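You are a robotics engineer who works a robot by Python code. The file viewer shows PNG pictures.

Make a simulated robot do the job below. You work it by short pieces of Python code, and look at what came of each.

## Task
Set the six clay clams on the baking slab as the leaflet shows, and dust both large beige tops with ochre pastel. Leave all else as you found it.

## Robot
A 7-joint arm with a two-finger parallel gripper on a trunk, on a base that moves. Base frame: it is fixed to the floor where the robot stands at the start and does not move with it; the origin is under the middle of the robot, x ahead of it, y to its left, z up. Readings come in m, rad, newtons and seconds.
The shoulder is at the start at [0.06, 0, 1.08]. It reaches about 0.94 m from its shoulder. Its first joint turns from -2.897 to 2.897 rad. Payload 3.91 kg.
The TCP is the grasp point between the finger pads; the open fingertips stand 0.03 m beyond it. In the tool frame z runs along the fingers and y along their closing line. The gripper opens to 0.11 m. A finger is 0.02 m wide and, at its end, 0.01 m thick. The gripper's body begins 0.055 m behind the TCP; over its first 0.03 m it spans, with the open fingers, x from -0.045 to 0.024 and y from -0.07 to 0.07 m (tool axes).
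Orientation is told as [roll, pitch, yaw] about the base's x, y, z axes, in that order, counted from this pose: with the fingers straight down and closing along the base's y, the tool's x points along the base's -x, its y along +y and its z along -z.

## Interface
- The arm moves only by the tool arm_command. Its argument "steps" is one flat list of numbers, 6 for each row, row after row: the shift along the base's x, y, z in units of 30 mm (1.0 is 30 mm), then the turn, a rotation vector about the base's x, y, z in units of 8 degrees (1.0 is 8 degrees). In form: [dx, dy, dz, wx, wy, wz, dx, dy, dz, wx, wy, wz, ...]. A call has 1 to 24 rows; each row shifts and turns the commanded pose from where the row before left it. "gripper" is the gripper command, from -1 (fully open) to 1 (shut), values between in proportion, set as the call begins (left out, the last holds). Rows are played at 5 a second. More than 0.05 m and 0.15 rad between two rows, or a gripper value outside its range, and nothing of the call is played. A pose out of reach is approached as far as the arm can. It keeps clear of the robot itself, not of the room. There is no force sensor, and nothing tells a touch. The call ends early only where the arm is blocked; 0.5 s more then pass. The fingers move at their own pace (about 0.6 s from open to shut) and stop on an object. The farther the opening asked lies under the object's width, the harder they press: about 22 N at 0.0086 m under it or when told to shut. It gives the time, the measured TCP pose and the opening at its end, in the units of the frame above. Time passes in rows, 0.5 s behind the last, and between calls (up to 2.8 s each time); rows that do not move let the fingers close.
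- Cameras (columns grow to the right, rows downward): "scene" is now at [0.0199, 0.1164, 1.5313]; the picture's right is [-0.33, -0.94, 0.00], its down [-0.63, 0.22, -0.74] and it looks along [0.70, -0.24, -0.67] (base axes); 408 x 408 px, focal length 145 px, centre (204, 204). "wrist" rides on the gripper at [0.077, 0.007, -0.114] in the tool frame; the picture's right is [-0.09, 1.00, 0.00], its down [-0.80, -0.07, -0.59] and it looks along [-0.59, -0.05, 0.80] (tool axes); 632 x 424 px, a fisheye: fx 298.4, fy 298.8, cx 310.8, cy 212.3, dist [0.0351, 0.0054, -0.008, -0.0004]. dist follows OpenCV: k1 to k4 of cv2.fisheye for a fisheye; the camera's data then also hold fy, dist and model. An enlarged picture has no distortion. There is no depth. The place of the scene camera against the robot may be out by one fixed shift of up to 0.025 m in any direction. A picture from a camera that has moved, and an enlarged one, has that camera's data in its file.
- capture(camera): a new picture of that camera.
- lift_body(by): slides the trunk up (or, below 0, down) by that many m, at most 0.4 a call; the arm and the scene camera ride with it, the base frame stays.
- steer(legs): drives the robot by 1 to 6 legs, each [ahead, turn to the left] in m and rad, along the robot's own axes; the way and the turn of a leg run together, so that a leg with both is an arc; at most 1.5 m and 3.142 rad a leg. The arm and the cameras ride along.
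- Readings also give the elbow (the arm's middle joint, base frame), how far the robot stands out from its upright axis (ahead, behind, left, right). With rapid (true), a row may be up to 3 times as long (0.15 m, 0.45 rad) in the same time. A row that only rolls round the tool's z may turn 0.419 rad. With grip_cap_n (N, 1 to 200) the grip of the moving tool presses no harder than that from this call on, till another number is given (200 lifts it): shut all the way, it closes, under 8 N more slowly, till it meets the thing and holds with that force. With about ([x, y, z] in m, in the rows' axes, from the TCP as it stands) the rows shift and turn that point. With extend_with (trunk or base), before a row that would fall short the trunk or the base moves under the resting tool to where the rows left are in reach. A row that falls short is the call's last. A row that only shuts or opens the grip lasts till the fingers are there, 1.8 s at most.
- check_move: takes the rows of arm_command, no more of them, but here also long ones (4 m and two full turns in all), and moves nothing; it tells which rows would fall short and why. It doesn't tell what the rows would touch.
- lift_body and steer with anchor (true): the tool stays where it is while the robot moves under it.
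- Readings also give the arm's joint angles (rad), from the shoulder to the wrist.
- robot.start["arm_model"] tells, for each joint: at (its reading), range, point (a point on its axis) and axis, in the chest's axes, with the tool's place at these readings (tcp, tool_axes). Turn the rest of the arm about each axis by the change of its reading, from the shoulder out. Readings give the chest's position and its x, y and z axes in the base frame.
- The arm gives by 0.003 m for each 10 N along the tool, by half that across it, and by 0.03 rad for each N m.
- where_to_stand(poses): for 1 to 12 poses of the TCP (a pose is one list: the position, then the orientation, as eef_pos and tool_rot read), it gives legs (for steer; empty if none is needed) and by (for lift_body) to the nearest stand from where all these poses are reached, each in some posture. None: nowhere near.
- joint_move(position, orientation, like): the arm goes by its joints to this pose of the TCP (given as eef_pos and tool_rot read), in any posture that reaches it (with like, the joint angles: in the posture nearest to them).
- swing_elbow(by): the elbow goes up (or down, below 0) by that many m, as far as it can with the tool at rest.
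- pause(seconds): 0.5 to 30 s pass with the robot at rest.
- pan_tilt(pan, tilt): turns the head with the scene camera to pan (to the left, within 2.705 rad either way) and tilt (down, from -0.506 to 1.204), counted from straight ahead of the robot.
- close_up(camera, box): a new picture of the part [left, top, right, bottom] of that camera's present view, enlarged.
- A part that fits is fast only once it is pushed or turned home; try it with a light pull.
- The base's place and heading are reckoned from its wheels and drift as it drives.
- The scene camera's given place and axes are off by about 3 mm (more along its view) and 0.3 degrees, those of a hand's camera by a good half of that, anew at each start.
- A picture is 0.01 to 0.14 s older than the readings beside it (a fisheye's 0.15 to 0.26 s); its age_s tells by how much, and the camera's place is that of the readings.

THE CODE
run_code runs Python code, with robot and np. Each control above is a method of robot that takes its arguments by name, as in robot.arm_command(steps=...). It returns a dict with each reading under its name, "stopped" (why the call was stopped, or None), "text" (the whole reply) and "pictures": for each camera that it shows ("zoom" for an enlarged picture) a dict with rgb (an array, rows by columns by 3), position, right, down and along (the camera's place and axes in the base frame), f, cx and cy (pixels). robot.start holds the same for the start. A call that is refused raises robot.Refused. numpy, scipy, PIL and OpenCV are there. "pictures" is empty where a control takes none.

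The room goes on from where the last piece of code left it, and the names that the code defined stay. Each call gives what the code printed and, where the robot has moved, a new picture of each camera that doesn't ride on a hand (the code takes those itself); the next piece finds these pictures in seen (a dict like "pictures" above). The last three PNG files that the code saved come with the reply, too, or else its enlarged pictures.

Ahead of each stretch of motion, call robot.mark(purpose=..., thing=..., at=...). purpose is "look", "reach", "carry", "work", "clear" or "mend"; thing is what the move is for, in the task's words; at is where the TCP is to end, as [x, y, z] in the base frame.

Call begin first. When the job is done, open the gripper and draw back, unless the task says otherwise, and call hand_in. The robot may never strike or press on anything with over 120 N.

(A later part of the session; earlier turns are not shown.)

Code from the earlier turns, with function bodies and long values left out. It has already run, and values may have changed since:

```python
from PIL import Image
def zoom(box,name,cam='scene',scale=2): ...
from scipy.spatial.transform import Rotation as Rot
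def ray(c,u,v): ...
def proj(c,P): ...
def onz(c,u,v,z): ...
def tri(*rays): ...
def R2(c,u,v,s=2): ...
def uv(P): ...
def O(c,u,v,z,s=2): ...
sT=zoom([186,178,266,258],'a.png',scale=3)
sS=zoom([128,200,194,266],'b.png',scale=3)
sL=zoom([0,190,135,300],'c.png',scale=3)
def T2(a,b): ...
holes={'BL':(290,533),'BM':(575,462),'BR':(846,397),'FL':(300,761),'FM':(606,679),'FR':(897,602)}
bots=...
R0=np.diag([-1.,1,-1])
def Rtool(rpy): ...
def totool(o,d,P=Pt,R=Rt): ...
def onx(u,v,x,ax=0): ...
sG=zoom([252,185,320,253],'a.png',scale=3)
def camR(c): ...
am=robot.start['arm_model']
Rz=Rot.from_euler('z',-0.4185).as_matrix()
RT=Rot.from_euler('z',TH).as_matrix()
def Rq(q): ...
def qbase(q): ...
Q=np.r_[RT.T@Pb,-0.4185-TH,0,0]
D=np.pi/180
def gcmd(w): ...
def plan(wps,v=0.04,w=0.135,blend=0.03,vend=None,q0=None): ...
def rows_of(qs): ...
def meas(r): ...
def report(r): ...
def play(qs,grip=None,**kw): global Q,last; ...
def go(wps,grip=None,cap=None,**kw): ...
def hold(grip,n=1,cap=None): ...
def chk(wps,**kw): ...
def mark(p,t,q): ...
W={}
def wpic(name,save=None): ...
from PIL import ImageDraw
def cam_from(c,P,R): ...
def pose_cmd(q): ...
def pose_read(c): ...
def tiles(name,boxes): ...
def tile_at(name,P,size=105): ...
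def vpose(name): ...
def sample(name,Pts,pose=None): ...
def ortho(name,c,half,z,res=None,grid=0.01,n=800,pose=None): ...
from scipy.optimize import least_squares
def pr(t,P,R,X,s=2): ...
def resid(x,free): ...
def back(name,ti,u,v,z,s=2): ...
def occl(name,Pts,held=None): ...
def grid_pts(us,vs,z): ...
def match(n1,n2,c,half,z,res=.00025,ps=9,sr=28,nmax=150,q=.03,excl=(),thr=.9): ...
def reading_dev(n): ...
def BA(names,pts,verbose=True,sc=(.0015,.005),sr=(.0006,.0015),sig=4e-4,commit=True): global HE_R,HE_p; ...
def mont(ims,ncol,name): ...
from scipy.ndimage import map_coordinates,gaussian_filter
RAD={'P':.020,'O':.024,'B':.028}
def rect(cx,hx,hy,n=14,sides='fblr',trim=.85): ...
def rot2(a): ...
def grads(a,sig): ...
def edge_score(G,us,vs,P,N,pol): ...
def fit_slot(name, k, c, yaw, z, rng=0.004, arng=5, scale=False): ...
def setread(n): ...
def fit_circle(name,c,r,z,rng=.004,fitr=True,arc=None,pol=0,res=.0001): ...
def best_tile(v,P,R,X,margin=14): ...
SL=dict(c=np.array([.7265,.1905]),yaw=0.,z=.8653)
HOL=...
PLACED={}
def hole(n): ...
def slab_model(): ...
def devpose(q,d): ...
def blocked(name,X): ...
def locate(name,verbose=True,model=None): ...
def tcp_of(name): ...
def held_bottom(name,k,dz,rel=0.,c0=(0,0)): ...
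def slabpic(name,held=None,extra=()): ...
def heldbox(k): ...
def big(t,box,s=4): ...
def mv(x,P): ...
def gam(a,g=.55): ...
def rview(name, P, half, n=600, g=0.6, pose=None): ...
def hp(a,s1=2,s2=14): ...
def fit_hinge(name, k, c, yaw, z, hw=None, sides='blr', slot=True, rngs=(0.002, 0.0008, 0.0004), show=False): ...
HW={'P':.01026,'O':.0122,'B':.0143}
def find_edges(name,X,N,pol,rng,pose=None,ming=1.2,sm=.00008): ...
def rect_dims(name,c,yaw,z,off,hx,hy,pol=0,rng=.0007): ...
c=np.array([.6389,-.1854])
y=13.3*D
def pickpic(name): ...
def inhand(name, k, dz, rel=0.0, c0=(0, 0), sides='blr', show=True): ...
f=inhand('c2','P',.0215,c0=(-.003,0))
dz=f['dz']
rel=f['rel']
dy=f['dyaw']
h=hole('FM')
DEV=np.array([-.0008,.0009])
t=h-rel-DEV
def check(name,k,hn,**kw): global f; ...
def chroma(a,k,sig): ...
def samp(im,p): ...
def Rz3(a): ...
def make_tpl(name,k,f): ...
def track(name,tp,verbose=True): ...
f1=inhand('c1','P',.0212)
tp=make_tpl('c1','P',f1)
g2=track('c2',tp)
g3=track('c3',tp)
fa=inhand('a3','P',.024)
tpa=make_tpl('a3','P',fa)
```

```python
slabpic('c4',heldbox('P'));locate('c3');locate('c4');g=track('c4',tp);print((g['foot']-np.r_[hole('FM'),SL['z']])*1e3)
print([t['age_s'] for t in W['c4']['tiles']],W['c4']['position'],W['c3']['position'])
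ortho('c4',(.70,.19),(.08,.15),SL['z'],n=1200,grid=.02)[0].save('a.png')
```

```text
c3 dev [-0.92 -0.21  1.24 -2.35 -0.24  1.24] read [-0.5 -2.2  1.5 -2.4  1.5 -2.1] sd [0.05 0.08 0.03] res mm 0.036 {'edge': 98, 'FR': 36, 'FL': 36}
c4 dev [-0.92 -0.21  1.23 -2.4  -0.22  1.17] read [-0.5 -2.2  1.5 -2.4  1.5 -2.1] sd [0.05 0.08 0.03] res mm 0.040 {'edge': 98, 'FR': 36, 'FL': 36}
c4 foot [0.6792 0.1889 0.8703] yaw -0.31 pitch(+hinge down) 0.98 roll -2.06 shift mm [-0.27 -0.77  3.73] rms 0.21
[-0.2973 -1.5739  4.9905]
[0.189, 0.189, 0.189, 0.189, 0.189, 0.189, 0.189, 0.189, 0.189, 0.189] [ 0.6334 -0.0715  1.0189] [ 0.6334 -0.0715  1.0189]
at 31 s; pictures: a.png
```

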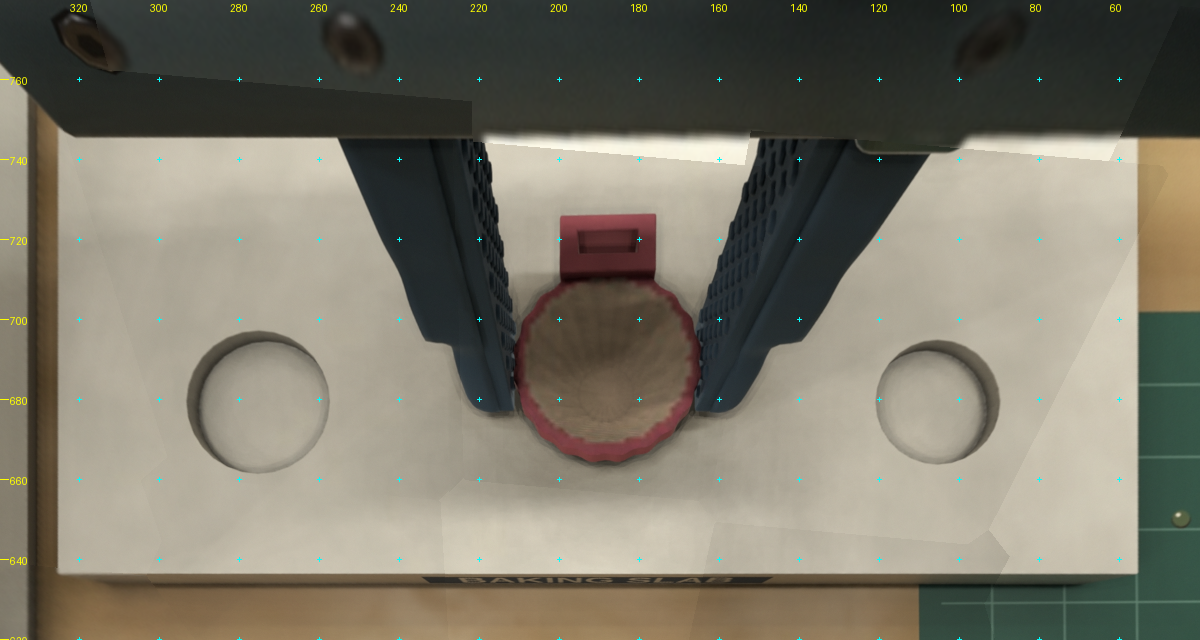

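```python
last=robot.pause(seconds=0.5);report(last)
slabpic('c5',heldbox('P'));locate('c5');g=track('c5',tp);print((g['foot']-np.r_[hole('FM'),SL['z']])*1e3);g['im'].save('a.png')
```

```text
t 31.5 cmd [0.6837 0.1897 0.9029] [-0.1  0.   0. ] | meas-cmd mm [-0.9 -2.1  1.3] rot mrad [-2.   1.  -3.6] grip 0.0408 stopped None
   joints [-0.656, 0.691, -0.38, 1.808, 0.368, 0.712, 0.08] elbow [0.4305 0.1564 1.3488] chest z 1.0805
c5 dev [-1.04 -0.19  1.07 -1.9  -0.4   1.44] read [-0.5 -2.1  1.5 -2.4  1.5 -2. ] sd [0.05 0.08 0.03] res mm 0.034 {'edge': 98, 'FR': 36, 'FL': 36}
c5 foot [0.6791 0.189  0.8701] yaw -0.28 pitch(+hinge down) 0.96 roll -2.01 shift mm [-0.27 -0.77  3.72] rms 0.22
[-0.4124 -1.5396  4.8218]
at 32 s; pictures: scene, a.png
```

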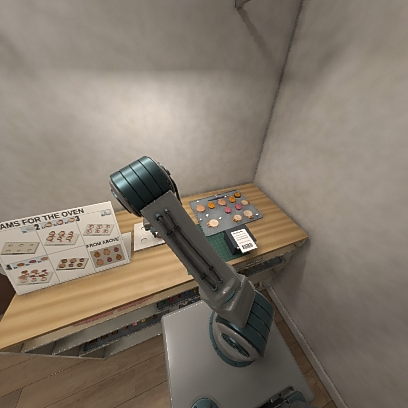

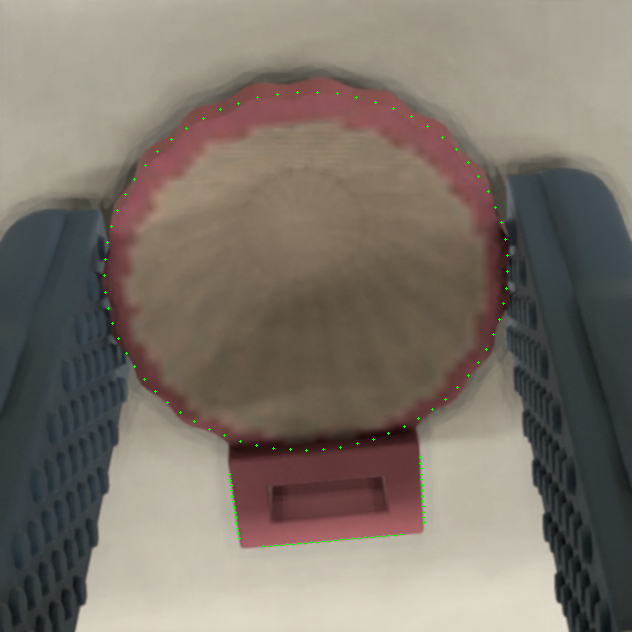

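```python
FT=np.array([-.00035,-.0005])
def chk2(name,hn,tp,held=None):
    global g
    slabpic(name,held or heldbox(tp['k']));locate(name);g=track(name,tp);g['err']=g['foot']-np.r_[hole(hn),SL['z']]
    print('   foot err mm',(g['err']*1e3).round(2),'tips above slab %.1f'%((tcp_of(name)[0][2]-.03-SL['z'])*1e3));g['im'].save('a.png');return g
e=g['foot']-np.r_[hole('FM'),SL['z']]
q=Q.copy();q[:2]+=FT-e[:2];q[2]-=.003
go([q],v=.004)
chk2('c6','FM',tp);
```

```text
t 32.2 cmd [0.6837 0.1908 0.8999] [-0.1  0.   0. ] | meas-cmd mm [-1.1 -1.1  0.5] rot mrad [-2.   1.  -0.6] grip 0.0408 stopped None
   joints [-0.654, 0.7, -0.377, 1.806, 0.372, 0.707, 0.082] elbow [0.4298 0.1548 1.3491] chest z 1.0805
c6 dev [-0.52 -0.14  1.78 -2.11 -0.04  1.61] read [-0.5 -1.2  0.2 -2.5  2.1 -0.2] sd [0.05 0.08 0.03] res mm 0.037 {'edge': 96, 'FR': 36, 'FL': 36}
c6 foot [0.6797 0.19   0.8678] yaw -0.28 pitch(+hinge down) 0.97 roll -2.04 shift mm [-0.26 -0.77  3.71] rms 0.22
   foot err mm [ 0.17 -0.46  2.52] tips above slab 6.3
at 32 s; pictures: scene, a.png
```

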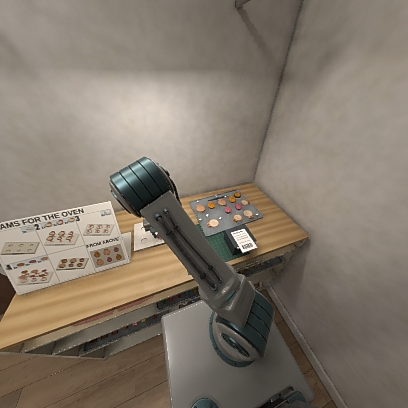

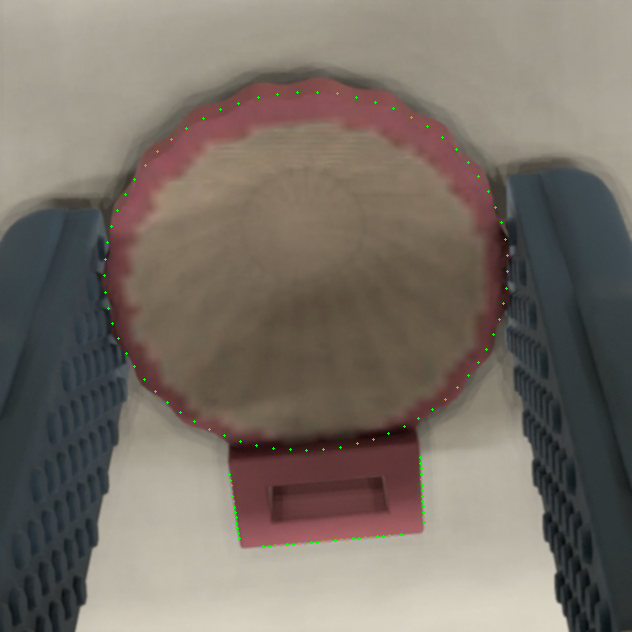

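```python
q=Q.copy();q[0]-=.0005;q[2]-=.0005;q2=q.copy();q2[2]-=.0038
go([q,q2],v=.0018,blend=.0002)
chk2('c7','FM',tp);
```

```text
t 33.2 cmd [0.6832 0.1908 0.8956] [-0.1  0.   0. ] | meas-cmd mm [-2.2 -0.2  0.9] rot mrad [-2.   1.  -0.6] grip 0.0408 stopped None
   joints [-0.653, 0.705, -0.372, 1.81, 0.375, 0.698, 0.079] elbow [0.4323 0.158  1.3488] chest z 1.0806
c7 dev [-1.08  0.16  1.34 -1.75 -0.81  1.64] read [-1.3 -1.1  1.1 -2.2  0.8 -0.4] sd [0.04 0.08 0.03] res mm 0.035 {'edge': 96, 'FR': 36, 'FL': 36}
c7 foot [0.6786 0.1904 0.8631] yaw -0.28 pitch(+hinge down) 0.95 roll -2.01 shift mm [-0.27 -0.77  3.75] rms 0.22
   foot err mm [-0.89 -0.14 -2.19] tips above slab 1.6
at 33 s; pictures: scene, a.png
```

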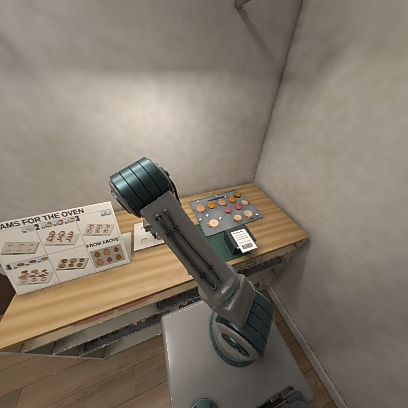

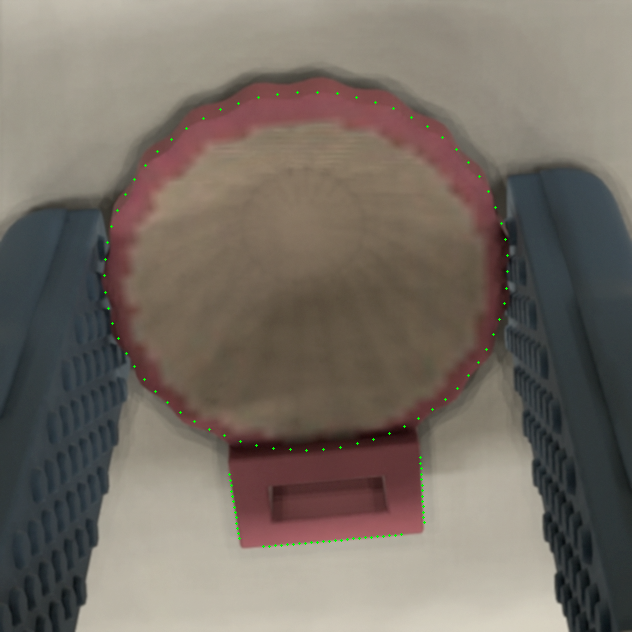

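```python
mark('work','second pink clam bottom',[Q[0],Q[1],.895])
q=Q.copy();q[2]-=.0046;q[0]+=.0003
go([q],v=.002)
chk2('c8','FM',tp);
```

```text
t 34.1 cmd [0.6835 0.1908 0.891 ] [-0.1  0.   0. ] | meas-cmd mm [-2.5 -0.2  5.5] rot mrad [-0.  -1.  -0.6] grip 0.0408 stopped None
   joints [-0.651, 0.707, -0.37, 1.808, 0.375, 0.696, 0.079] elbow [0.4332 0.1563 1.3475] chest z 1.0806
c8 dev [-1.36  0.34  5.54 -0.33 -2.26  1.96] read [-1.6 -1.1  5.7 -0.7 -0.7 -0.4] sd [0.04 0.08 0.03] res mm 0.035 {'edge': 95, 'FR': 36, 'FL': 36}
c8 foot [0.6787 0.1906 0.8627] yaw -0.25 pitch(+hinge down) 0.84 roll -1.92 shift mm [-0.27 -0.77  3.73] rms 0.22
   foot err mm [-0.8   0.09 -2.62] tips above slab 1.2
at 34 s; pictures: scene, a.png
```

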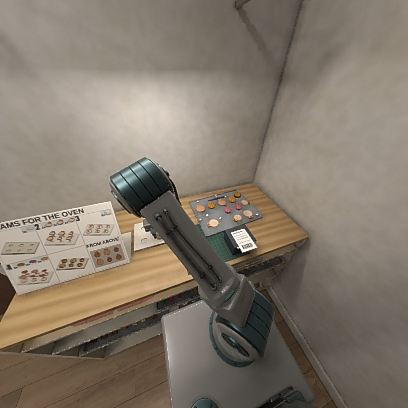

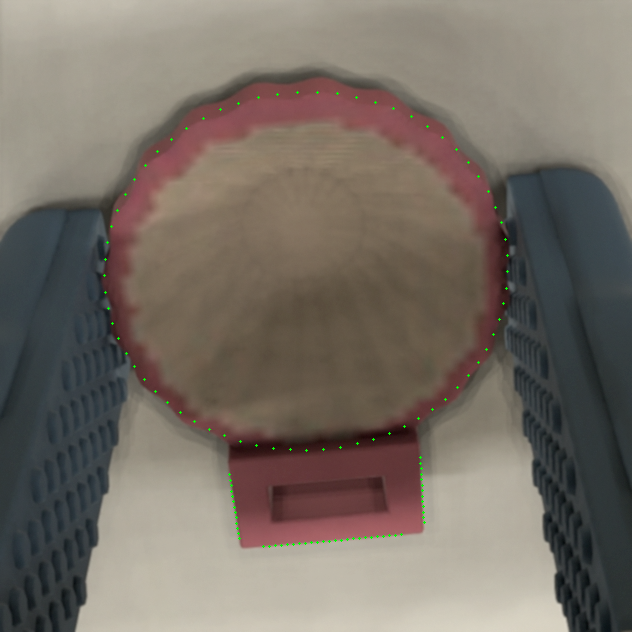

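```python
mark('mend','second pink clam bottom',[Q[0],Q[1],.898])
q=Q.copy();q[2]=.8972;go([q],v=.005)
hold(.048,1)
q[2]=.8985;q[0]-=.002;go([q],v=.005)
tp['x']=np.array([.002,0,0,0,0,0]);chk2('c9','FM',tp);
```

```text
t 35.1 cmd [0.6835 0.1908 0.8972] [-0.1  0.   0. ] | meas-cmd mm [ 0.2 -1.   0.4] rot mrad [-3.   1.  -1.6] grip 0.0408 stopped None
   joints [-0.653, 0.705, -0.372, 1.806, 0.372, 0.702, 0.08] elbow [0.4338 0.156  1.3448] chest z 1.0799
t 35.7 cmd [0.6835 0.1908 0.8972] [-0.1  0.   0. ] | meas-cmd mm [ 0.3 -0.8  0.4] rot mrad [-3.   1.  -1.6] grip 0.0484 stopped None
   joints [-0.653, 0.705, -0.372, 1.806, 0.372, 0.702, 0.082] elbow [0.4338 0.156  1.3448] chest z 1.08
t 36.6 cmd [0.6815 0.1908 0.8985] [-0.1  0.   0. ] | meas-cmd mm [-0.7 -0.7  0. ] rot mrad [-1.   1.  -0.6] grip 0.0484 stopped None
   joints [-0.656, 0.698, -0.374, 1.815, 0.37, 0.7, 0.084] elbow [0.4312 0.1571 1.347 ] chest z 1.08
c9 dev [-0.81  0.23 -0.28 -2.03 -0.57  1.75] read [-0.6 -0.9  0.3 -1.5  1.2 -0.4] sd [0.04 0.08 0.03] res mm 0.033 {'edge': 96, 'FR': 36, 'FL': 36}
c9 foot [0.6793 0.1904 0.8616] yaw 0.17 pitch(+hinge down) 0.35 roll 0.40 shift mm [ 1.71 -1.2   0.91] rms 0.20
   foot err mm [-0.22 -0.06 -3.71] tips above slab 2.9
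at 37 s; pictures: scene, a.png
```

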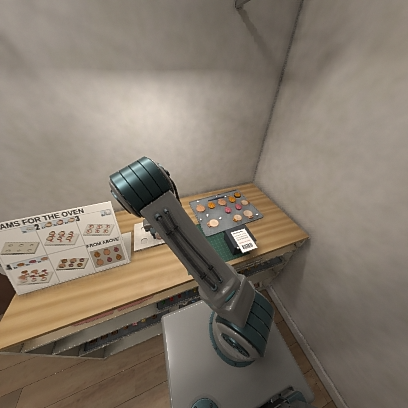

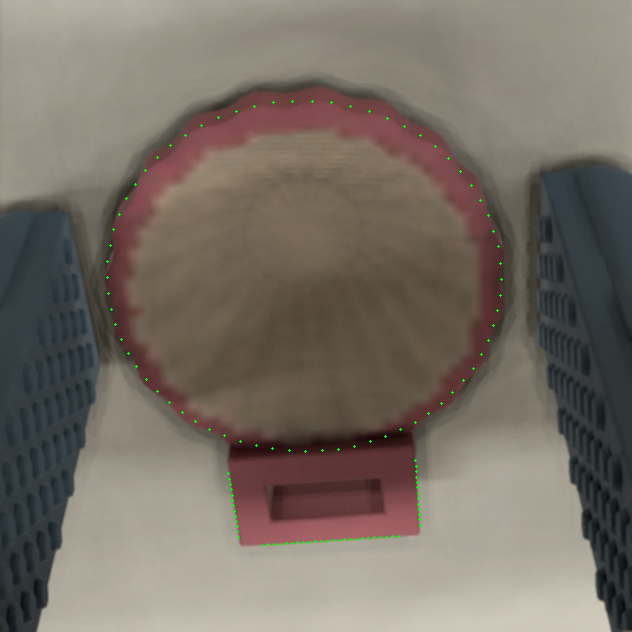

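```python
mark('work','second pink clam bottom',[Q[0],Q[1],.898])
hold(0,1,cap=13)
q=Q.copy();q[2]-=.0042;go([q],v=.003)
chk2('c10','FM',tp);
```

```text
t 37.6 cmd [0.6815 0.1908 0.8985] [-0.1  0.   0. ] | meas-cmd mm [-0.8 -0.7  0. ] rot mrad [-4.   3.  -2.6] grip 0.0413 stopped None
   joints [-0.656, 0.698, -0.374, 1.813, 0.37, 0.702, 0.086] elbow [0.4318 0.156  1.3503] chest z 1.08
t 38.4 cmd [0.6815 0.1908 0.8943] [-0.1  0.   0. ] | meas-cmd mm [-0.8 -0.7  3.9] rot mrad [-4.   2.  -2.6] grip 0.0413 stopped None
   joints [-0.656, 0.702, -0.374, 1.812, 0.37, 0.7, 0.086] elbow [0.4307 0.1586 1.3498] chest z 1.0807
c10 dev [-1.02  0.48  4.77 -3.63  0.35  1.74] read [-0.6 -0.8  4.2 -3.7  1.2 -1.4] sd [0.04 0.08 0.03] res mm 0.031 {'edge': 96, 'FR': 36, 'FL': 36}
c10 foot [0.6792 0.1911 0.8616] yaw 0.19 pitch(+hinge down) 0.40 roll 0.78 shift mm [ 1.88 -0.8   0.11] rms 0.20
   foot err mm [-0.3   0.61 -3.66] tips above slab 3.8
at 38 s; pictures: scene, a.png
```

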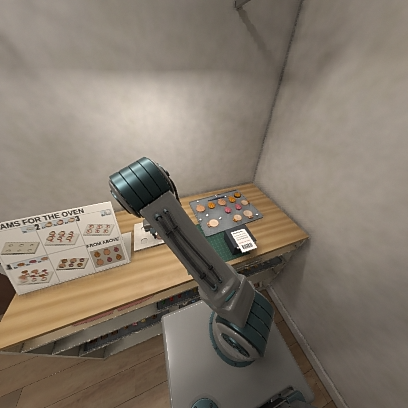

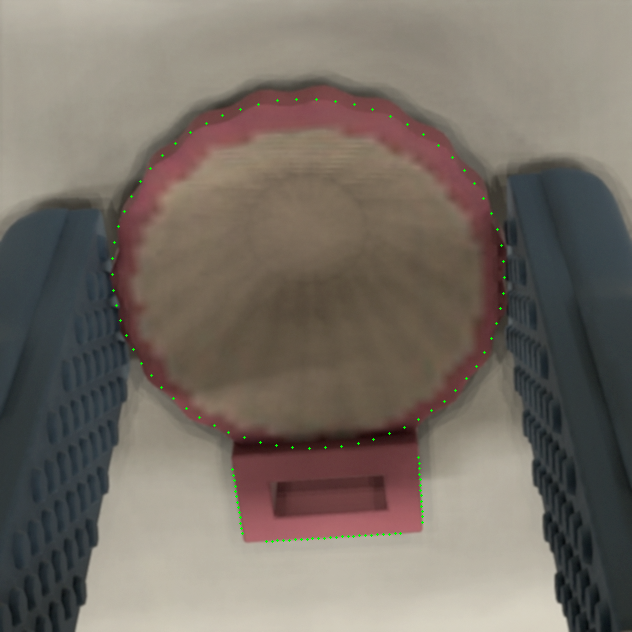

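```python
q=Q.copy();q[2]=.9010;go([q],v=.004)
chk2('c11','FM',tp);
```

```text
t 39.4 cmd [0.6815 0.1908 0.901 ] [-0.1  0.   0. ] | meas-cmd mm [-1.1 -0.8 -1.2] rot mrad [-4.   3.  -2.6] grip 0.0412 stopped None
   joints [-0.658, 0.696, -0.374, 1.813, 0.367, 0.703, 0.087] elbow [0.4306 0.1565 1.3509] chest z 1.0801
c11 dev [-1.06  0.59 -1.32 -3.59  0.37  1.41] read [-0.5 -1.  -0.4 -4.   2.2 -2.2] sd [0.04 0.08 0.03] res mm 0.039 {'edge': 96, 'FR': 36, 'FL': 36}
c11 foot [0.6791 0.1912 0.8623] yaw 0.11 pitch(+hinge down) 0.50 roll 0.44 shift mm [ 1.88 -0.8   0.21] rms 0.20
   foot err mm [-0.35  0.66 -2.95] tips above slab 4.4
at 39 s; pictures: scene, a.png
```

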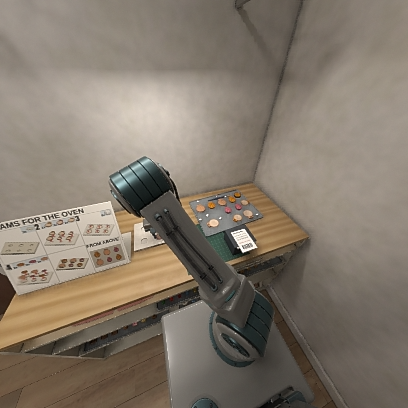

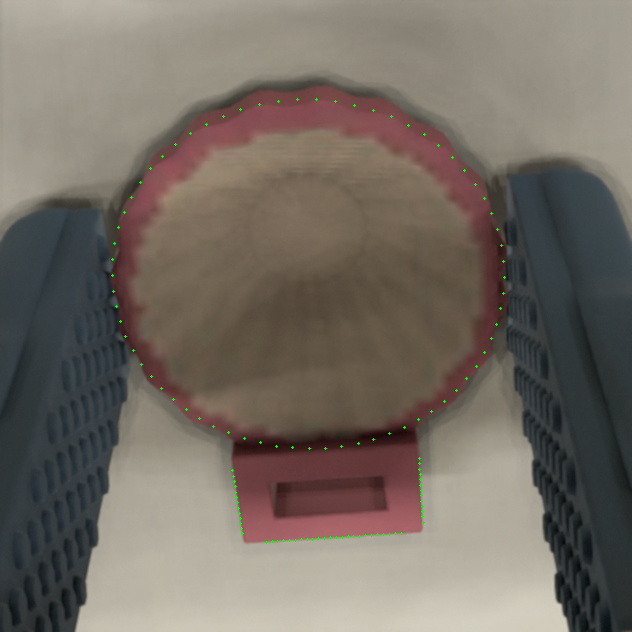

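```python
last=robot.pause(seconds=0.5);report(last)
chk2('c12','FM',tp);
```

```text
t 39.9 cmd [0.6815 0.1908 0.901 ] [-0.1  0.   0. ] | meas-cmd mm [-1.1 -0.8 -1. ] rot mrad [-4.   3.  -2.6] grip 0.0412 stopped None
   joints [-0.658, 0.696, -0.374, 1.813, 0.367, 0.703, 0.087] elbow [0.4306 0.1565 1.3509] chest z 1.0801
c12 dev [-1.07  0.62 -0.63 -3.55  0.4   1.5 ] read [-0.5 -1.  -0.2 -4.   2.2 -2.2] sd [0.04 0.08 0.03] res mm 0.036 {'edge': 96, 'FR': 36, 'FL': 36}
c12 foot [0.6791 0.1912 0.8631] yaw 0.11 pitch(+hinge down) 0.52 roll 0.40 shift mm [ 1.88 -0.8   0.22] rms 0.20
   foot err mm [-0.37  0.68 -2.25] tips above slab 5.1
at 40 s; pictures: scene, a.png
```

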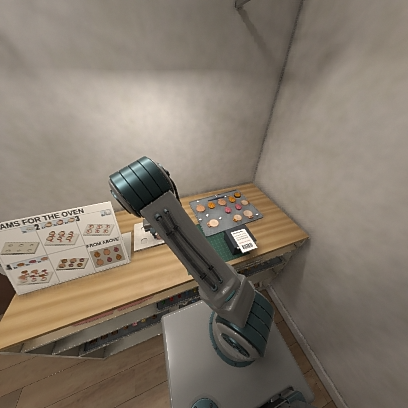

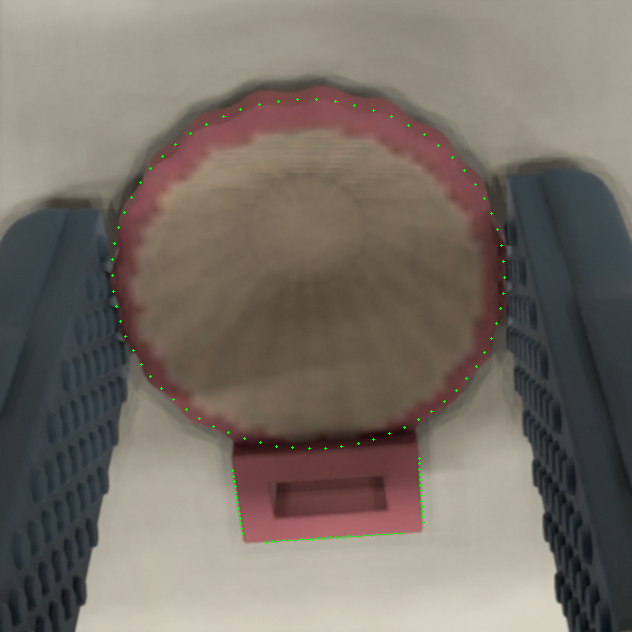

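```python
q=Q.copy();q[2]=.8915;go([q],v=.004,cap=200,grip=0)
chk2('c13','FM',tp);
q[2]=.9012;play(plan([q],v=.005)+[q,q])
chk2('c14','FM',tp);
```

```text
t 40.9 cmd [0.6815 0.1908 0.8915] [-0.1  0.   0. ] | meas-cmd mm [-0.2 -2.   7.7] rot mrad [-1.  -1.  -2.6] grip 0.0408 stopped None
   joints [-0.653, 0.7, -0.368, 1.815, 0.37, 0.695, 0.082] elbow [0.4313 0.1577 1.351 ] chest z 1.0813
c13 dev [-1.21  0.42  7.35 -0.44 -3.27  2.38] read [-0.2 -1.8  7.6 -1.2 -1.2 -1.6] sd [0.04 0.08 0.03] res mm 0.040 {'edge': 96, 'FR': 36, 'FL': 36}
c13 foot [0.6791 0.1911 0.8616] yaw 0.16 pitch(+hinge down) 0.29 roll 0.60 shift mm [ 1.86 -0.79  0.26] rms 0.20
   foot err mm [-0.38  0.61 -3.74] tips above slab 3.6
t 42.2 cmd [0.6815 0.1908 0.9012] [-0.1  0.   0. ] | meas-cmd mm [-1.3 -1.2 -1.4] rot mrad [-2.   2.  -1.6] grip 0.0408 stopped None
   joints [-0.658, 0.696, -0.374, 1.812, 0.365, 0.705, 0.091] elbow [0.4313 0.157  1.3516] chest z 1.0806
c14 dev [-1.18  0.83 -0.58 -3.93  0.54  1.16] read [-0.9 -0.8 -1.1 -3.7  2.2 -1.3] sd [0.04 0.08 0.03] res mm 0.036 {'edge': 96, 'FR': 36, 'FL': 36}
c14 foot [0.679  0.1914 0.8633] yaw 0.07 pitch(+hinge down) 0.59 roll 0.30 shift mm [ 1.87 -0.8   0.26] rms 0.20
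   foot err mm [-0.5   0.86 -1.96] tips above slab 5.3
at 42 s; pictures: scene, a.png
```

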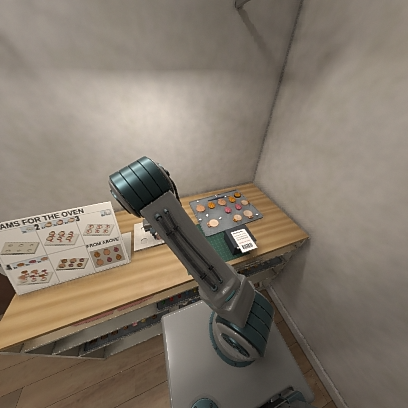

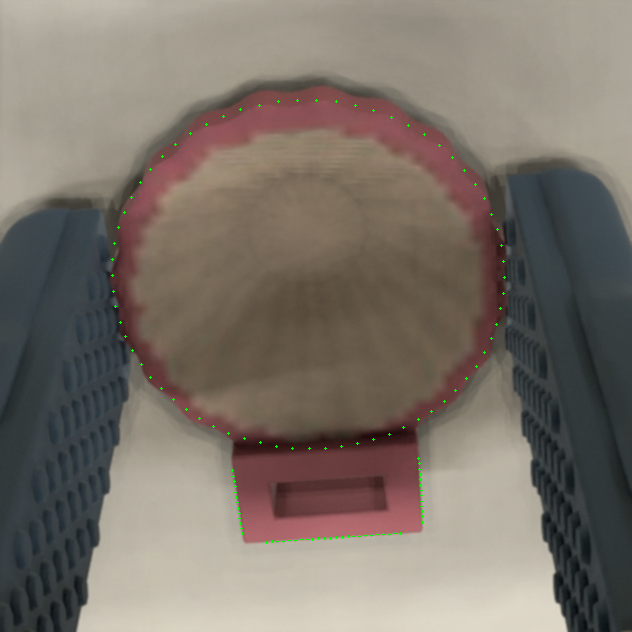

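```python
mark('carry','second pink clam bottom',[Q[0],Q[1],.898])
q=Q.copy();q[1]-=.0007;q[0]+=.0002;q[2]=.8975;go([q],v=.004)
mark('clear','second pink clam bottom',[Q[0],Q[1],.95])
hold(.052,1)
chk2('c15','FM',tp)
PLACED['FM']=dict(c=g['o'][:2],yaw=g['e'][0]*D,z=.8772,skip=True)
# scene camera against the slab and tray
def tcam(c): 
    return RT.T@np.array(c['position']),RT.T@camR(c)
obsS=[(sS,(110,942),np.r_[SL['c']+[-.09,.135],.8653]),(sS,(1095,670),np.r_[SL['c']+[-.09,-.135],.8653]),(sS,(966,249),np.r_[SL['c']+[.09,-.135],.8653]),(sS,(118,449),np.r_[SL['c']+[.09,.135],.8653])]
obsS+=[(sS,holes[n],np.r_[hole(n),.8653]) for n in holes]
for n,c,y in[('P1',(.7468,-.1544),-7),('P2',(.6389,-.1854),13.3),('O1',(.6687,-.2697),117.8),('B1',(.6758,-.1166),95.8),('B2',(.6783,-.345),178.9),('O2',(.7745,-.3785),-88)]:
    obsS.append((sT,bots[n][1],np.r_[np.array(c)+rot2(y*D)@[RAD[n[0]]+.005,0],.871]))
Ps,Rs=tcam(sS)
def spose(x): return Ps+x[:3],Rot.from_rotvec(x[3:]).as_matrix()@Rs
s=least_squares(lambda x:np.r_[np.concatenate([(pr(t,*spose(x),X,3)-np.array(p)-.5)/1.5 for t,p,X in obsS]),x[:3]/.015,x[3:]/.005],np.zeros(6),x_scale=1e-3)
print(s.x*1e3,s.fun.round(1));SP=spose(s.x)
def sray(t,u,v,sc=3): return ray(cam_from(t,*SP),(u+.5)/sc,(v+.5)/sc)
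def at(o,d,ax,val): return o+d*(val-o[ax])/d[ax]
print('leaflet foot',at(*sray(sS,63,588),2,.856),at(*sray(sL,1178,775),2,.853),'left bottom',at(*sray(sL,163,1066),2,.853))
for v_ in(.338,.342): print('top corner',at(*sray(sL,1001,215),1,v_))
# wrist housing
Pw=RT.T@(np.array([0.1359,-0.0599,1.08])+Rz@np.array(am['point'][5]));ax=RT.T@Rz@np.array(am['axis'][5])
for t_ in(.04,.05,.06,.07): print(t_,pr(sG,*SP,Pw+ax*t_,3))
for m in [[[Q[0],Q[1],.95,0],[.6687,-.2697,.95,117.8*D],[.6687,-.2697,.892,117.8*D]],[[Q[0],Q[1],.95,0],[.6783,-.345,.95,-181*D],[.6783,-.345,.892,-181*D]],[[Q[0],Q[1],.95,0],[.7745,-.3785,.95,-88*D],[.7745,-.3785,.892,-88*D]]]: chk(m)
```

```text
t 43.1 cmd [0.6817 0.1901 0.8975] [-0.1  0.   0. ] | meas-cmd mm [-1.5 -1.1  0.1] rot mrad [-1.   1.  -0.6] grip 0.0408 stopped None
   joints [-0.653, 0.698, -0.37, 1.813, 0.367, 0.698, 0.086] elbow [0.429  0.1569 1.3473] chest z 1.0807
t 43.7 cmd [0.6817 0.1901 0.8975] [-0.1  0.   0. ] | meas-cmd mm [ 0.4 -1.1 -0.6] rot mrad [-1.   1.  -0.6] grip 0.0519 stopped None
   joints [-0.653, 0.7, -0.368, 1.813, 0.368, 0.696, 0.086] elbow [0.4301 0.1554 1.3494] chest z 1.0806
c15 dev [-0.73  1.32  0.36 -2.82 -1.56  2.43] read [ 0.3 -0.2  0.3 -3.1  0.9  0.4] sd [0.04 0.08 0.03] res mm 0.040 {'edge': 96, 'FR': 36, 'FL': 36}
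c15 foot [0.6794 0.1909 0.8616] yaw 0.17 pitch(+hinge down) 0.39 roll 0.44 shift mm [ 1.54 -1.11  1.29] rms 0.20
   foot err mm [-0.09  0.4  -3.7 ] tips above slab 2.6
[ 0.6832  3.0738 -8.4403 -2.0194  3.0782  2.0596] [ 0.2  0.7 -0.4  0.9 -0.2  0.4  0.1 -0.4  0.2 -0.1 -0.2  0.7 -0.2 -0.2
  0.1 -0.6 -0.   0.1 -0.6  0.1  1.6 -1.  -0.8 -0.8  0.7 -0.5  0.8 -1.3
 -1.7 -0.6  0.9  2.1  0.   0.2 -0.6 -0.4  0.6  0.4]
leaflet foot [0.7732 0.3436 0.856 ] [0.5845 0.3463 0.853 ] left bottom [0.5877 0.7697 0.853 ]
top corner [0.718  0.338  1.1282]
top corner [0.7281 0.342  1.1209]
0.04 [693.7537 155.5615]
0.05 [627.7241 135.0622]
0.06 [562.9076 114.9395]
0.07 [499.271   95.1832]
every row is in reach
every row is in reach
every row is in reach
at 44 s; pictures: scene, a.png
```

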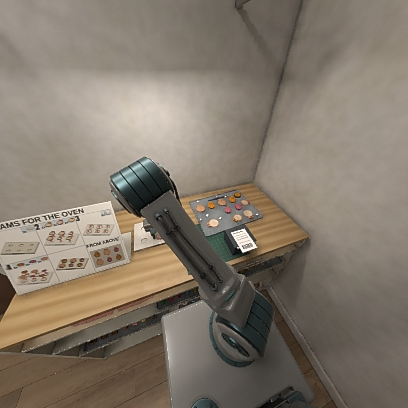

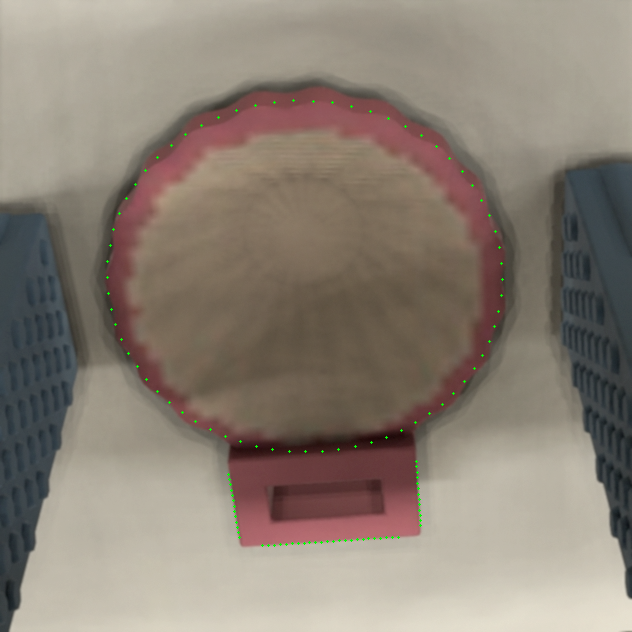

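```python
def gos(wps,grip=None,cap=None,settle=1,**kw):
    qs=plan(wps,**kw);qs+=[qs[-1]]*settle
    return play(qs,grip,**({} if cap is None else {'grip_cap_n':cap}))
def pickpic(name,k='P'):
    wpic(name);setread(name);e={'P':0,'O':8,'B':18}[k];tiles(name,[[245-e,110-e,375+e,245+e]])
def slabpic(name,held=None,extra=(),k='P'):
    wpic(name);setread(name);e={'P':0,'O':8,'B':18}[k]
    if held: W[name]['held']=held
    tiles(name,[[245-e,110-e,375+e,245+e]]+[[x,y,x+130,y+125] for y in(0,115) for x in(20,135,365,480)]+[[250,0,380,125]]+list(extra))
def chk2(name,hn,tp,held=None):
    global g
    slabpic(name,held or heldbox(tp['k']),k=tp['k']);locate(name);g=track(name,tp);g['err']=g['foot']-np.r_[hole(hn),SL['z']]
    print('   foot err mm',(g['err']*1e3).round(2),'tips above slab %.1f'%((tcp_of(name)[0][2]-.0312-SL['z'])*1e3));g['im'].save('a.png');return g
def reach_bottom(name,k,c,y,thing,zc=.892):
    global f,tp
    mark('reach',thing,[c[0],c[1],zc])
    # leave the seated part straight up, then travel; the fingers open on the way
    qs=plan([[Q[0],Q[1],.955,Q[3]],[c[0],c[1],.955,y],[c[0],c[1],zc,y]],blend=.03);qs+=[qs[-1]]*2
    play(qs,2*RAD[k]+.0125)
    pickpic(name,k);f=inhand(name,k,zc-.871);tp=make_tpl(name,k,f)
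    mont([Image.fromarray(W[name]['tiles'][0]['rgb']),f['im']],2,'a.png')
reach_bottom('d1','B',(.6758,-.1166),95.8*D,'beige clam bottom',zc=.8925)
```

```text
t 47.5 cmd [ 0.6758 -0.1166  0.8925] [95.8  0.   0. ] | meas-cmd mm [ 0.6 -0.3  2.5] rot mrad [ 0.5 -5.  -0. ] grip 0.0687 stopped None
   joints [0.213, 0.625, -0.047, 1.916, 0.051, 0.6, -1.962] elbow [ 0.4549 -0.0558  1.3651] chest z 1.0802
d1 c [ 0.6735 -0.1156] z 0.8699 dz 0.0254 rel mm [1.44 2.42] yaw 95.63 rel -0.17 edges [ 39.09  26.58  14.4  -14.4 ]
at 48 s; pictures: scene, a.png
```

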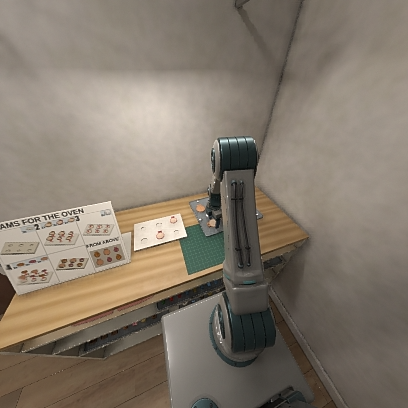

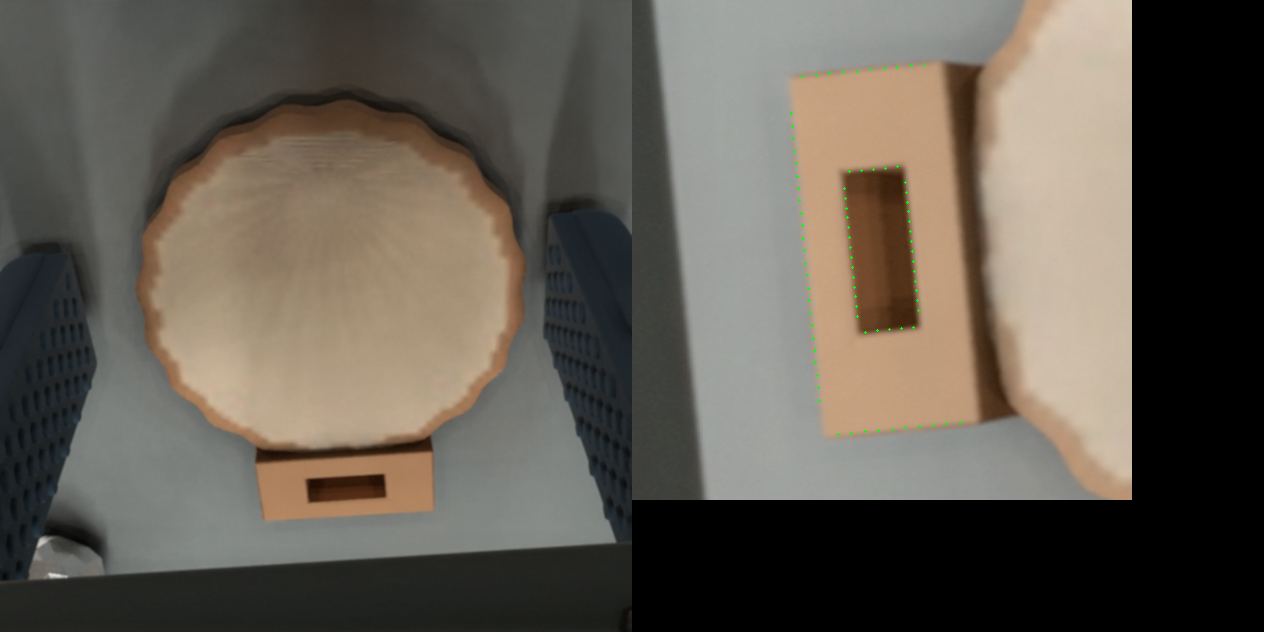

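```python
def grip_bottom(name,k,dzt=.0215):
    global g
    q=Q.copy();rel=f['rel'].copy();rel[0]=rel[0] if abs(rel[0])>.003 else 0
    dz_=f['dz']-dzt
    if abs(rel[1])>.0012 or abs(dz_)>.0009 or rel[0]:
        q[:2]+=rot2(Q[3])@rel;q[2]-=dz_;gos([q],v=.006,settle=0)
        tp['x']=np.r_[-rel,dz_,0,0,0]
    hold(0,1,cap=13)
    pickpic(name,k);g=track(name,tp);print('   in hand: foot',(g['foot_t']*1e3).round(2),'dz %.4f'%(g['foot_t'][2]-.016));g['im'].save('b.png')
def carry_bottom(hn,thing,via=(),zt=.95,yaw0=0.,above=.0042,dev=(-.0009,.0005,.0008)):
    ft=g['foot_t'];Rr=R0@g['R_t'];y=yaw0-np.arctan2(Rr[1,0],Rr[0,0])*1
    y=(y-yaw0+np.pi)%(2*np.pi)-np.pi+yaw0
    q=np.array([0,0,0,y,0,0.]);q[:3]=np.r_[hole(hn)+FT,SL['z']+above]-Rq(q)@ft-np.array(dev)
    mark('carry',thing,q[:3]-[0,0,.008])
    gos([[Q[0],Q[1],zt,Q[3]]]+list(via)+[[q[0],q[1],zt,y],q],blend=.03,settle=2)
FT=np.array([-.0004,-.0002])
grip_bottom('d2','B')
carry_bottom('BM','beige clam bottom')
chk2('d3','BM',tp);
```

```text
t 48.2 cmd [ 0.6734 -0.1168  0.8886] [95.8  0.   0. ] | meas-cmd mm [ 0.  -0.2 -0.6] rot mrad [ 0.3 -3.  -0. ] grip 0.0687 stopped None
   joints [0.216, 0.63, -0.045, 1.927, 0.051, 0.583, -1.963] elbow [ 0.455  -0.0517  1.3662] chest z 1.0802
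t 49.0 cmd [ 0.6734 -0.1168  0.8886] [95.8  0.   0. ] | meas-cmd mm [ 0.2 -0.2 -0.8] rot mrad [ 0.3 -3.  -0. ] grip 0.0571 stopped None
   joints [0.216, 0.63, -0.045, 1.927, 0.049, 0.583, -1.963] elbow [ 0.4541 -0.0549  1.3647] chest z 1.0802
d2 foot [ 0.6739 -0.1158  0.8521] yaw 95.59 pitch(+hinge down) 0.01 roll 0.99 shift mm [ 0.58 -2.99  4.77] rms 0.24
   in hand: foot [-2.03 -0.25 36.66] dz 0.0207
t 52.7 cmd [0.763  0.19   0.9054] [0.2 0.  0. ] | meas-cmd mm [ 1.8 -1.5 -0.8] rot mrad [2.  5.  2.8] grip 0.0571 stopped None
   joints [-0.578, 0.846, -0.4, 1.494, 0.391, 0.881, 0.044] elbow [0.4732 0.1597 1.3054] chest z 1.0804
d3 dev [ 0.18  0.2  -0.12  1.61  0.71  6.29] read [ 1.3 -1.2 -0.1  1.8  4.4  4. ] sd [0.05 0.08 0.03] res mm 0.047 {'edge': 63, 'FR': 36, 'FL': 18, 'BL': 36}
d3 foot [0.7632 0.19   0.8703] yaw 0.25 pitch(+hinge down) -1.45 roll 0.01 shift mm [-1.67 -2.8   6.46] rms 1.20
   foot err mm [-1.31 -0.5   4.97] tips above slab 8.7
at 53 s; pictures: scene, b.png, a.png
```

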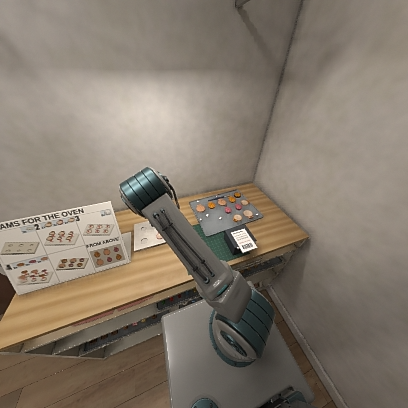

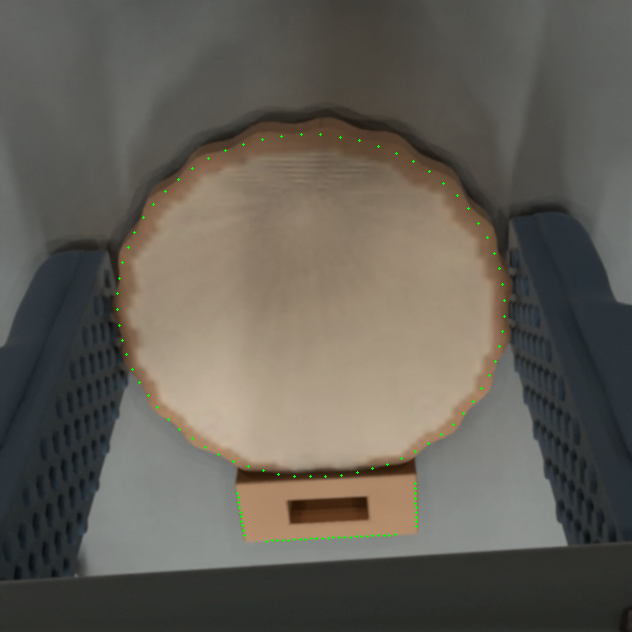

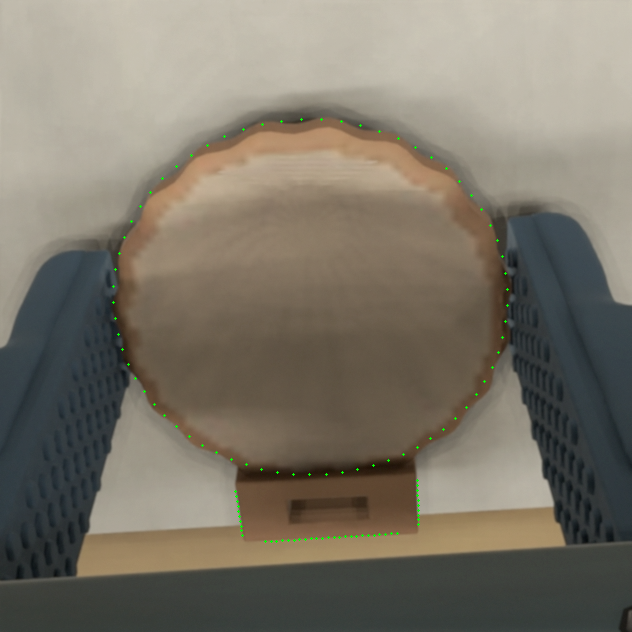

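```python
import inspect
def track(name,tp,verbose=True,coarse=True):
    k=tp['k'];t=W[name]['tiles'][0];T,Rt_=tcp_of(name);C,Rc=vpose(name);cam=cam_from(t,C,Rc)
    o0=T+Rt_@tp['o'];R0_=Rt_@tp['R'];piv=np.array([0,0,-.005])
    def pose(x):
        Ro=R0_@Rot.from_rotvec(x[3:6]).as_matrix();return o0+R0_@(piv+x[:3])-Ro@piv,Ro
    x=np.r_[tp.get('x',np.zeros(6)),1,0]
    rr=np.hypot(tp['M'][:,0],tp['M'][:,1]);th=np.arctan2(tp['M'][:,1],tp['M'][:,0]);sec=((th+np.pi)/(2*np.pi)*24).astype(int)%24;cnt=np.bincount(sec,minlength=24)+1e-9
    def nrm(v):
        v=v-(np.bincount(sec,v,24)/cnt)[sec];return v/np.sqrt(np.bincount(sec,v*v,24)/cnt+1e-9)[sec]
    for sg,rng in([(6,None)] if coarse else [])+[(3,.0012),(1.5,.0006),(1.5,.0004)]:
        im=chroma(t['rgb'],k,sg);v0=tp['vals'][sg];sd=v0.std();n0=nrm(v0)
        if rng:
            o,Ro=pose(x);rays,ok,_=find_edges(name,o+tp['H']@Ro.T,tp['HN']@Ro.T,np.zeros(len(tp['H'])),rng,ming=.4);rays=rays[ok]@Rc.T
        def fn(x):
            o,Ro=pose(x);v=samp(im,proj(cam,o+tp['M']@Ro.T))
            r=(nrm(v)-n0)*2 if rng else (v*x[6]+x[7]-v0)/sd*2
            out=[r,x[:3]/.003,x[3:6]/.15,[x[6]-1,x[7]]]
            if rng:
                oc=(C-o)@Ro;d=rays@Ro;Y=oc+d*(-oc[2]/d[:,2])[:,None];out.append(((Y-tp['H'][ok])*tp['HN'][ok]).sum(1)/.00008)
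            return np.concatenate(out)
        s=least_squares(fn,x,x_scale=[1e-3]*3+[.03]*3+[.1,.01],loss='soft_l1');x=s.x
    tp['x']=x[:6].copy();o,Ro=pose(x);foot=o+Ro@[0,0,-.0160];e=Rot.from_matrix(Ro).as_euler('ZYX')/D
    im=gam(t['rgb'],.8);d=ImageDraw.Draw(im);th=np.linspace(0,2*np.pi,70)
    for p in proj(cam,o+np.r_[tp['H'],np.c_[(RAD[k]+.0004)*np.cos(th),(RAD[k]+.0004)*np.sin(th),0*th-.003]]@Ro.T): d.ellipse([p[0]-1,p[1]-1,p[0]+1,p[1]+1],fill=(0,255,0))
    if verbose: print(name,'foot',foot,'yaw %.2f pitch(+hinge down) %.2f roll %.2f'%tuple(e),'shift mm',(x[:3]*1e3).round(2),'rms %.2f'%np.sqrt(np.mean(s.fun[:len(v0)]**2)))
    return dict(o=o,R=Ro,foot=foot,e=e,im=im,foot_t=Rt_.T@(foot-T),R_t=Rt_.T@Ro)
def chk2(name,hn,tp,held=None,coarse=False):
    global g
    slabpic(name,held or heldbox(tp['k']),k=tp['k']);locate(name);g=track(name,tp,coarse=coarse);g['err']=g['foot']-np.r_[hole(hn),SL['z']]
    print('   foot err mm',(g['err']*1e3).round(2),'tips above slab %.1f'%((tcp_of(name)[0][2]-.0312-SL['z'])*1e3));g['im'].save('a.png');return g
tp['x']=np.array([.00058,-.003,.00477,.017,0,0]);track('d2',tp,coarse=False);g=track('d3',tp,coarse=False);g['err']=g['foot']-np.r_[hole('BM'),SL['z']];print(g['err']*1e3);g['im'].save('a.png')
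```

```text
d2 foot [ 0.6738 -0.1158  0.8523] yaw 95.57 pitch(+hinge down) 0.16 roll 1.19 shift mm [ 0.55 -2.94  4.93] rms 0.29
d3 foot [0.7648 0.1901 0.8691] yaw 0.13 pitch(+hinge down) 0.55 roll 1.00 shift mm [ 0.36 -2.93  5.31] rms 0.50
[ 0.3308 -0.4196  3.8168]
at 53 s; pictures: a.png
```

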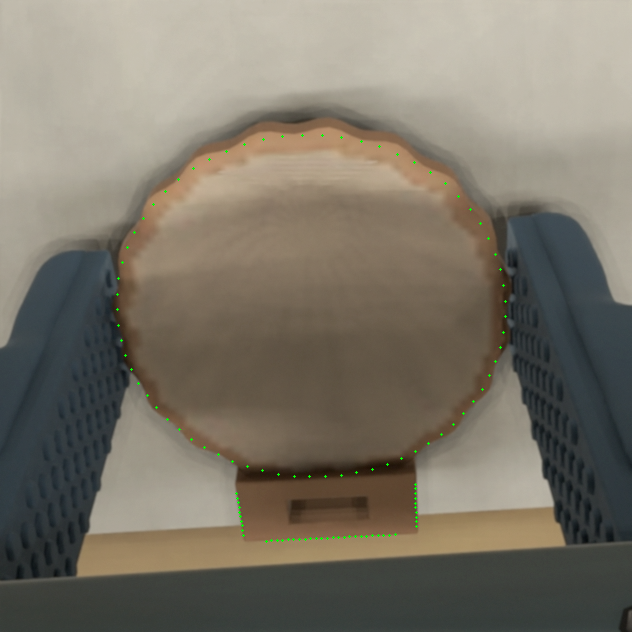

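```python
def seat(name,hn,extra=.0013):
    e=g['err'];q=Q.copy();q[:2]+=FT-e[:2];q[2]-=min(.001,max(0,e[2]-.0025));q2=q.copy();q2[2]=Q[2]-e[2]-.0039-extra
    gos([q,q2],v=.0022,blend=.0003,settle=1)
    chk2(name,hn,tp)
def let_go(name,hn,thing):
    mark('clear',thing,[Q[0],Q[1],.955]);k=HOL[hn][2]
    hold(2*RAD[k]+.0105,1)
    chk2(name,hn,tp);PLACED[hn]=dict(c=g['o'][:2].copy(),yaw=g['e'][0]*D,z=.8772,skip=True)
seat('d4','BM')
```

```text
t 54.2 cmd [0.7622 0.1903 0.8963] [0.2 0.  0. ] | meas-cmd mm [ 0.9 -0.8  1.1] rot mrad [2.  2.  3.8] grip 0.0571 stopped None
   joints [-0.574, 0.857, -0.394, 1.499, 0.394, 0.866, 0.04] elbow [0.4767 0.1582 1.3012] chest z 1.0804
d4 dev [ 0.8  -0.04  1.89  2.   -1.34  7.91] read [ 1.6 -1.5  1.3  1.4  1.4  4.7] sd [0.05 0.08 0.03] res mm 0.052 {'edge': 61, 'FR': 36, 'FL': 18, 'BL': 36}
d4 foot [0.7641 0.1901 0.8623] yaw 0.16 pitch(+hinge down) 4.50 roll 1.02 shift mm [ 0.41 -2.91  5.42] rms 0.47
   foot err mm [-0.44 -0.4  -3.04] tips above slab 1.7
at 54 s; pictures: scene, a.png
```

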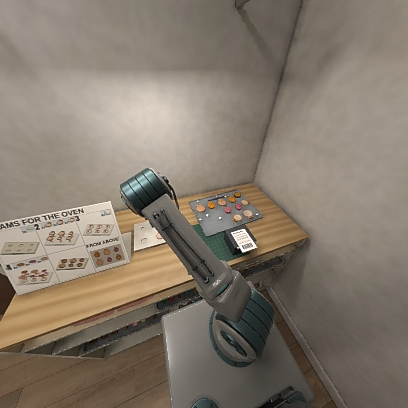

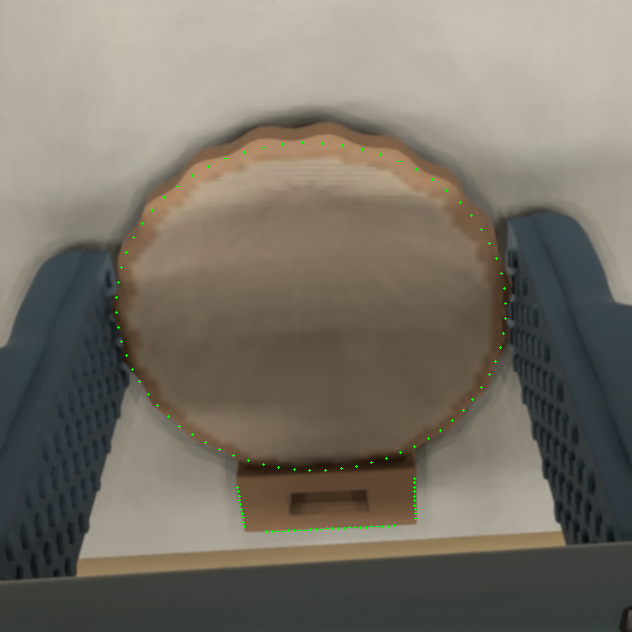

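```python
mark('clear','beige clam bottom',[Q[0],Q[1],.955])
hold(2*RAD['B']+.0105,1)
tp['x'][3:]=0;tp['x'][2]-=.001
chk2('d5','BM',tp);f5=inhand('d5','B',tcp_of('d5')[0][2]-.8772,c0=(.002,0));print((f5['c']-hole('BM'))*1e3)
mont([g['im'],f5['im']],2,'a.png')
```

```text
t 54.8 cmd [0.7622 0.1903 0.8963] [0.2 0.  0. ] | meas-cmd mm [-0.6 -1.4  0.5] rot mrad [0.  0.  3.8] grip 0.0662 stopped None
   joints [-0.578, 0.857, -0.394, 1.503, 0.394, 0.86, 0.042] elbow [0.4743 0.161  1.302 ] chest z 1.0804
d5 dev [-0.18  0.32  0.24  0.66 -2.28  7.48] read [-0.1 -1.1  1.   0.3  0.5  4.6] sd [0.05 0.07 0.03] res mm 0.051 {'edge': 60, 'FR': 36, 'FL': 19, 'BL': 36}
d5 foot [0.7647 0.1901 0.8592] yaw 0.10 pitch(+hinge down) 0.34 roll 0.26 shift mm [ 1.17 -3.06  4.06] rms 0.50
   foot err mm [ 0.17 -0.36 -6.07] tips above slab 0.1
d5 c [0.7634 0.1903] z 0.8766 dz 0.0200 rel mm [ 1.3  -0.25] yaw -0.06 rel -0.30 edges [ 39.05  26.57  14.4  -14.4 ]
[-1.1417 -0.1631]
at 55 s; pictures: scene, a.png
```

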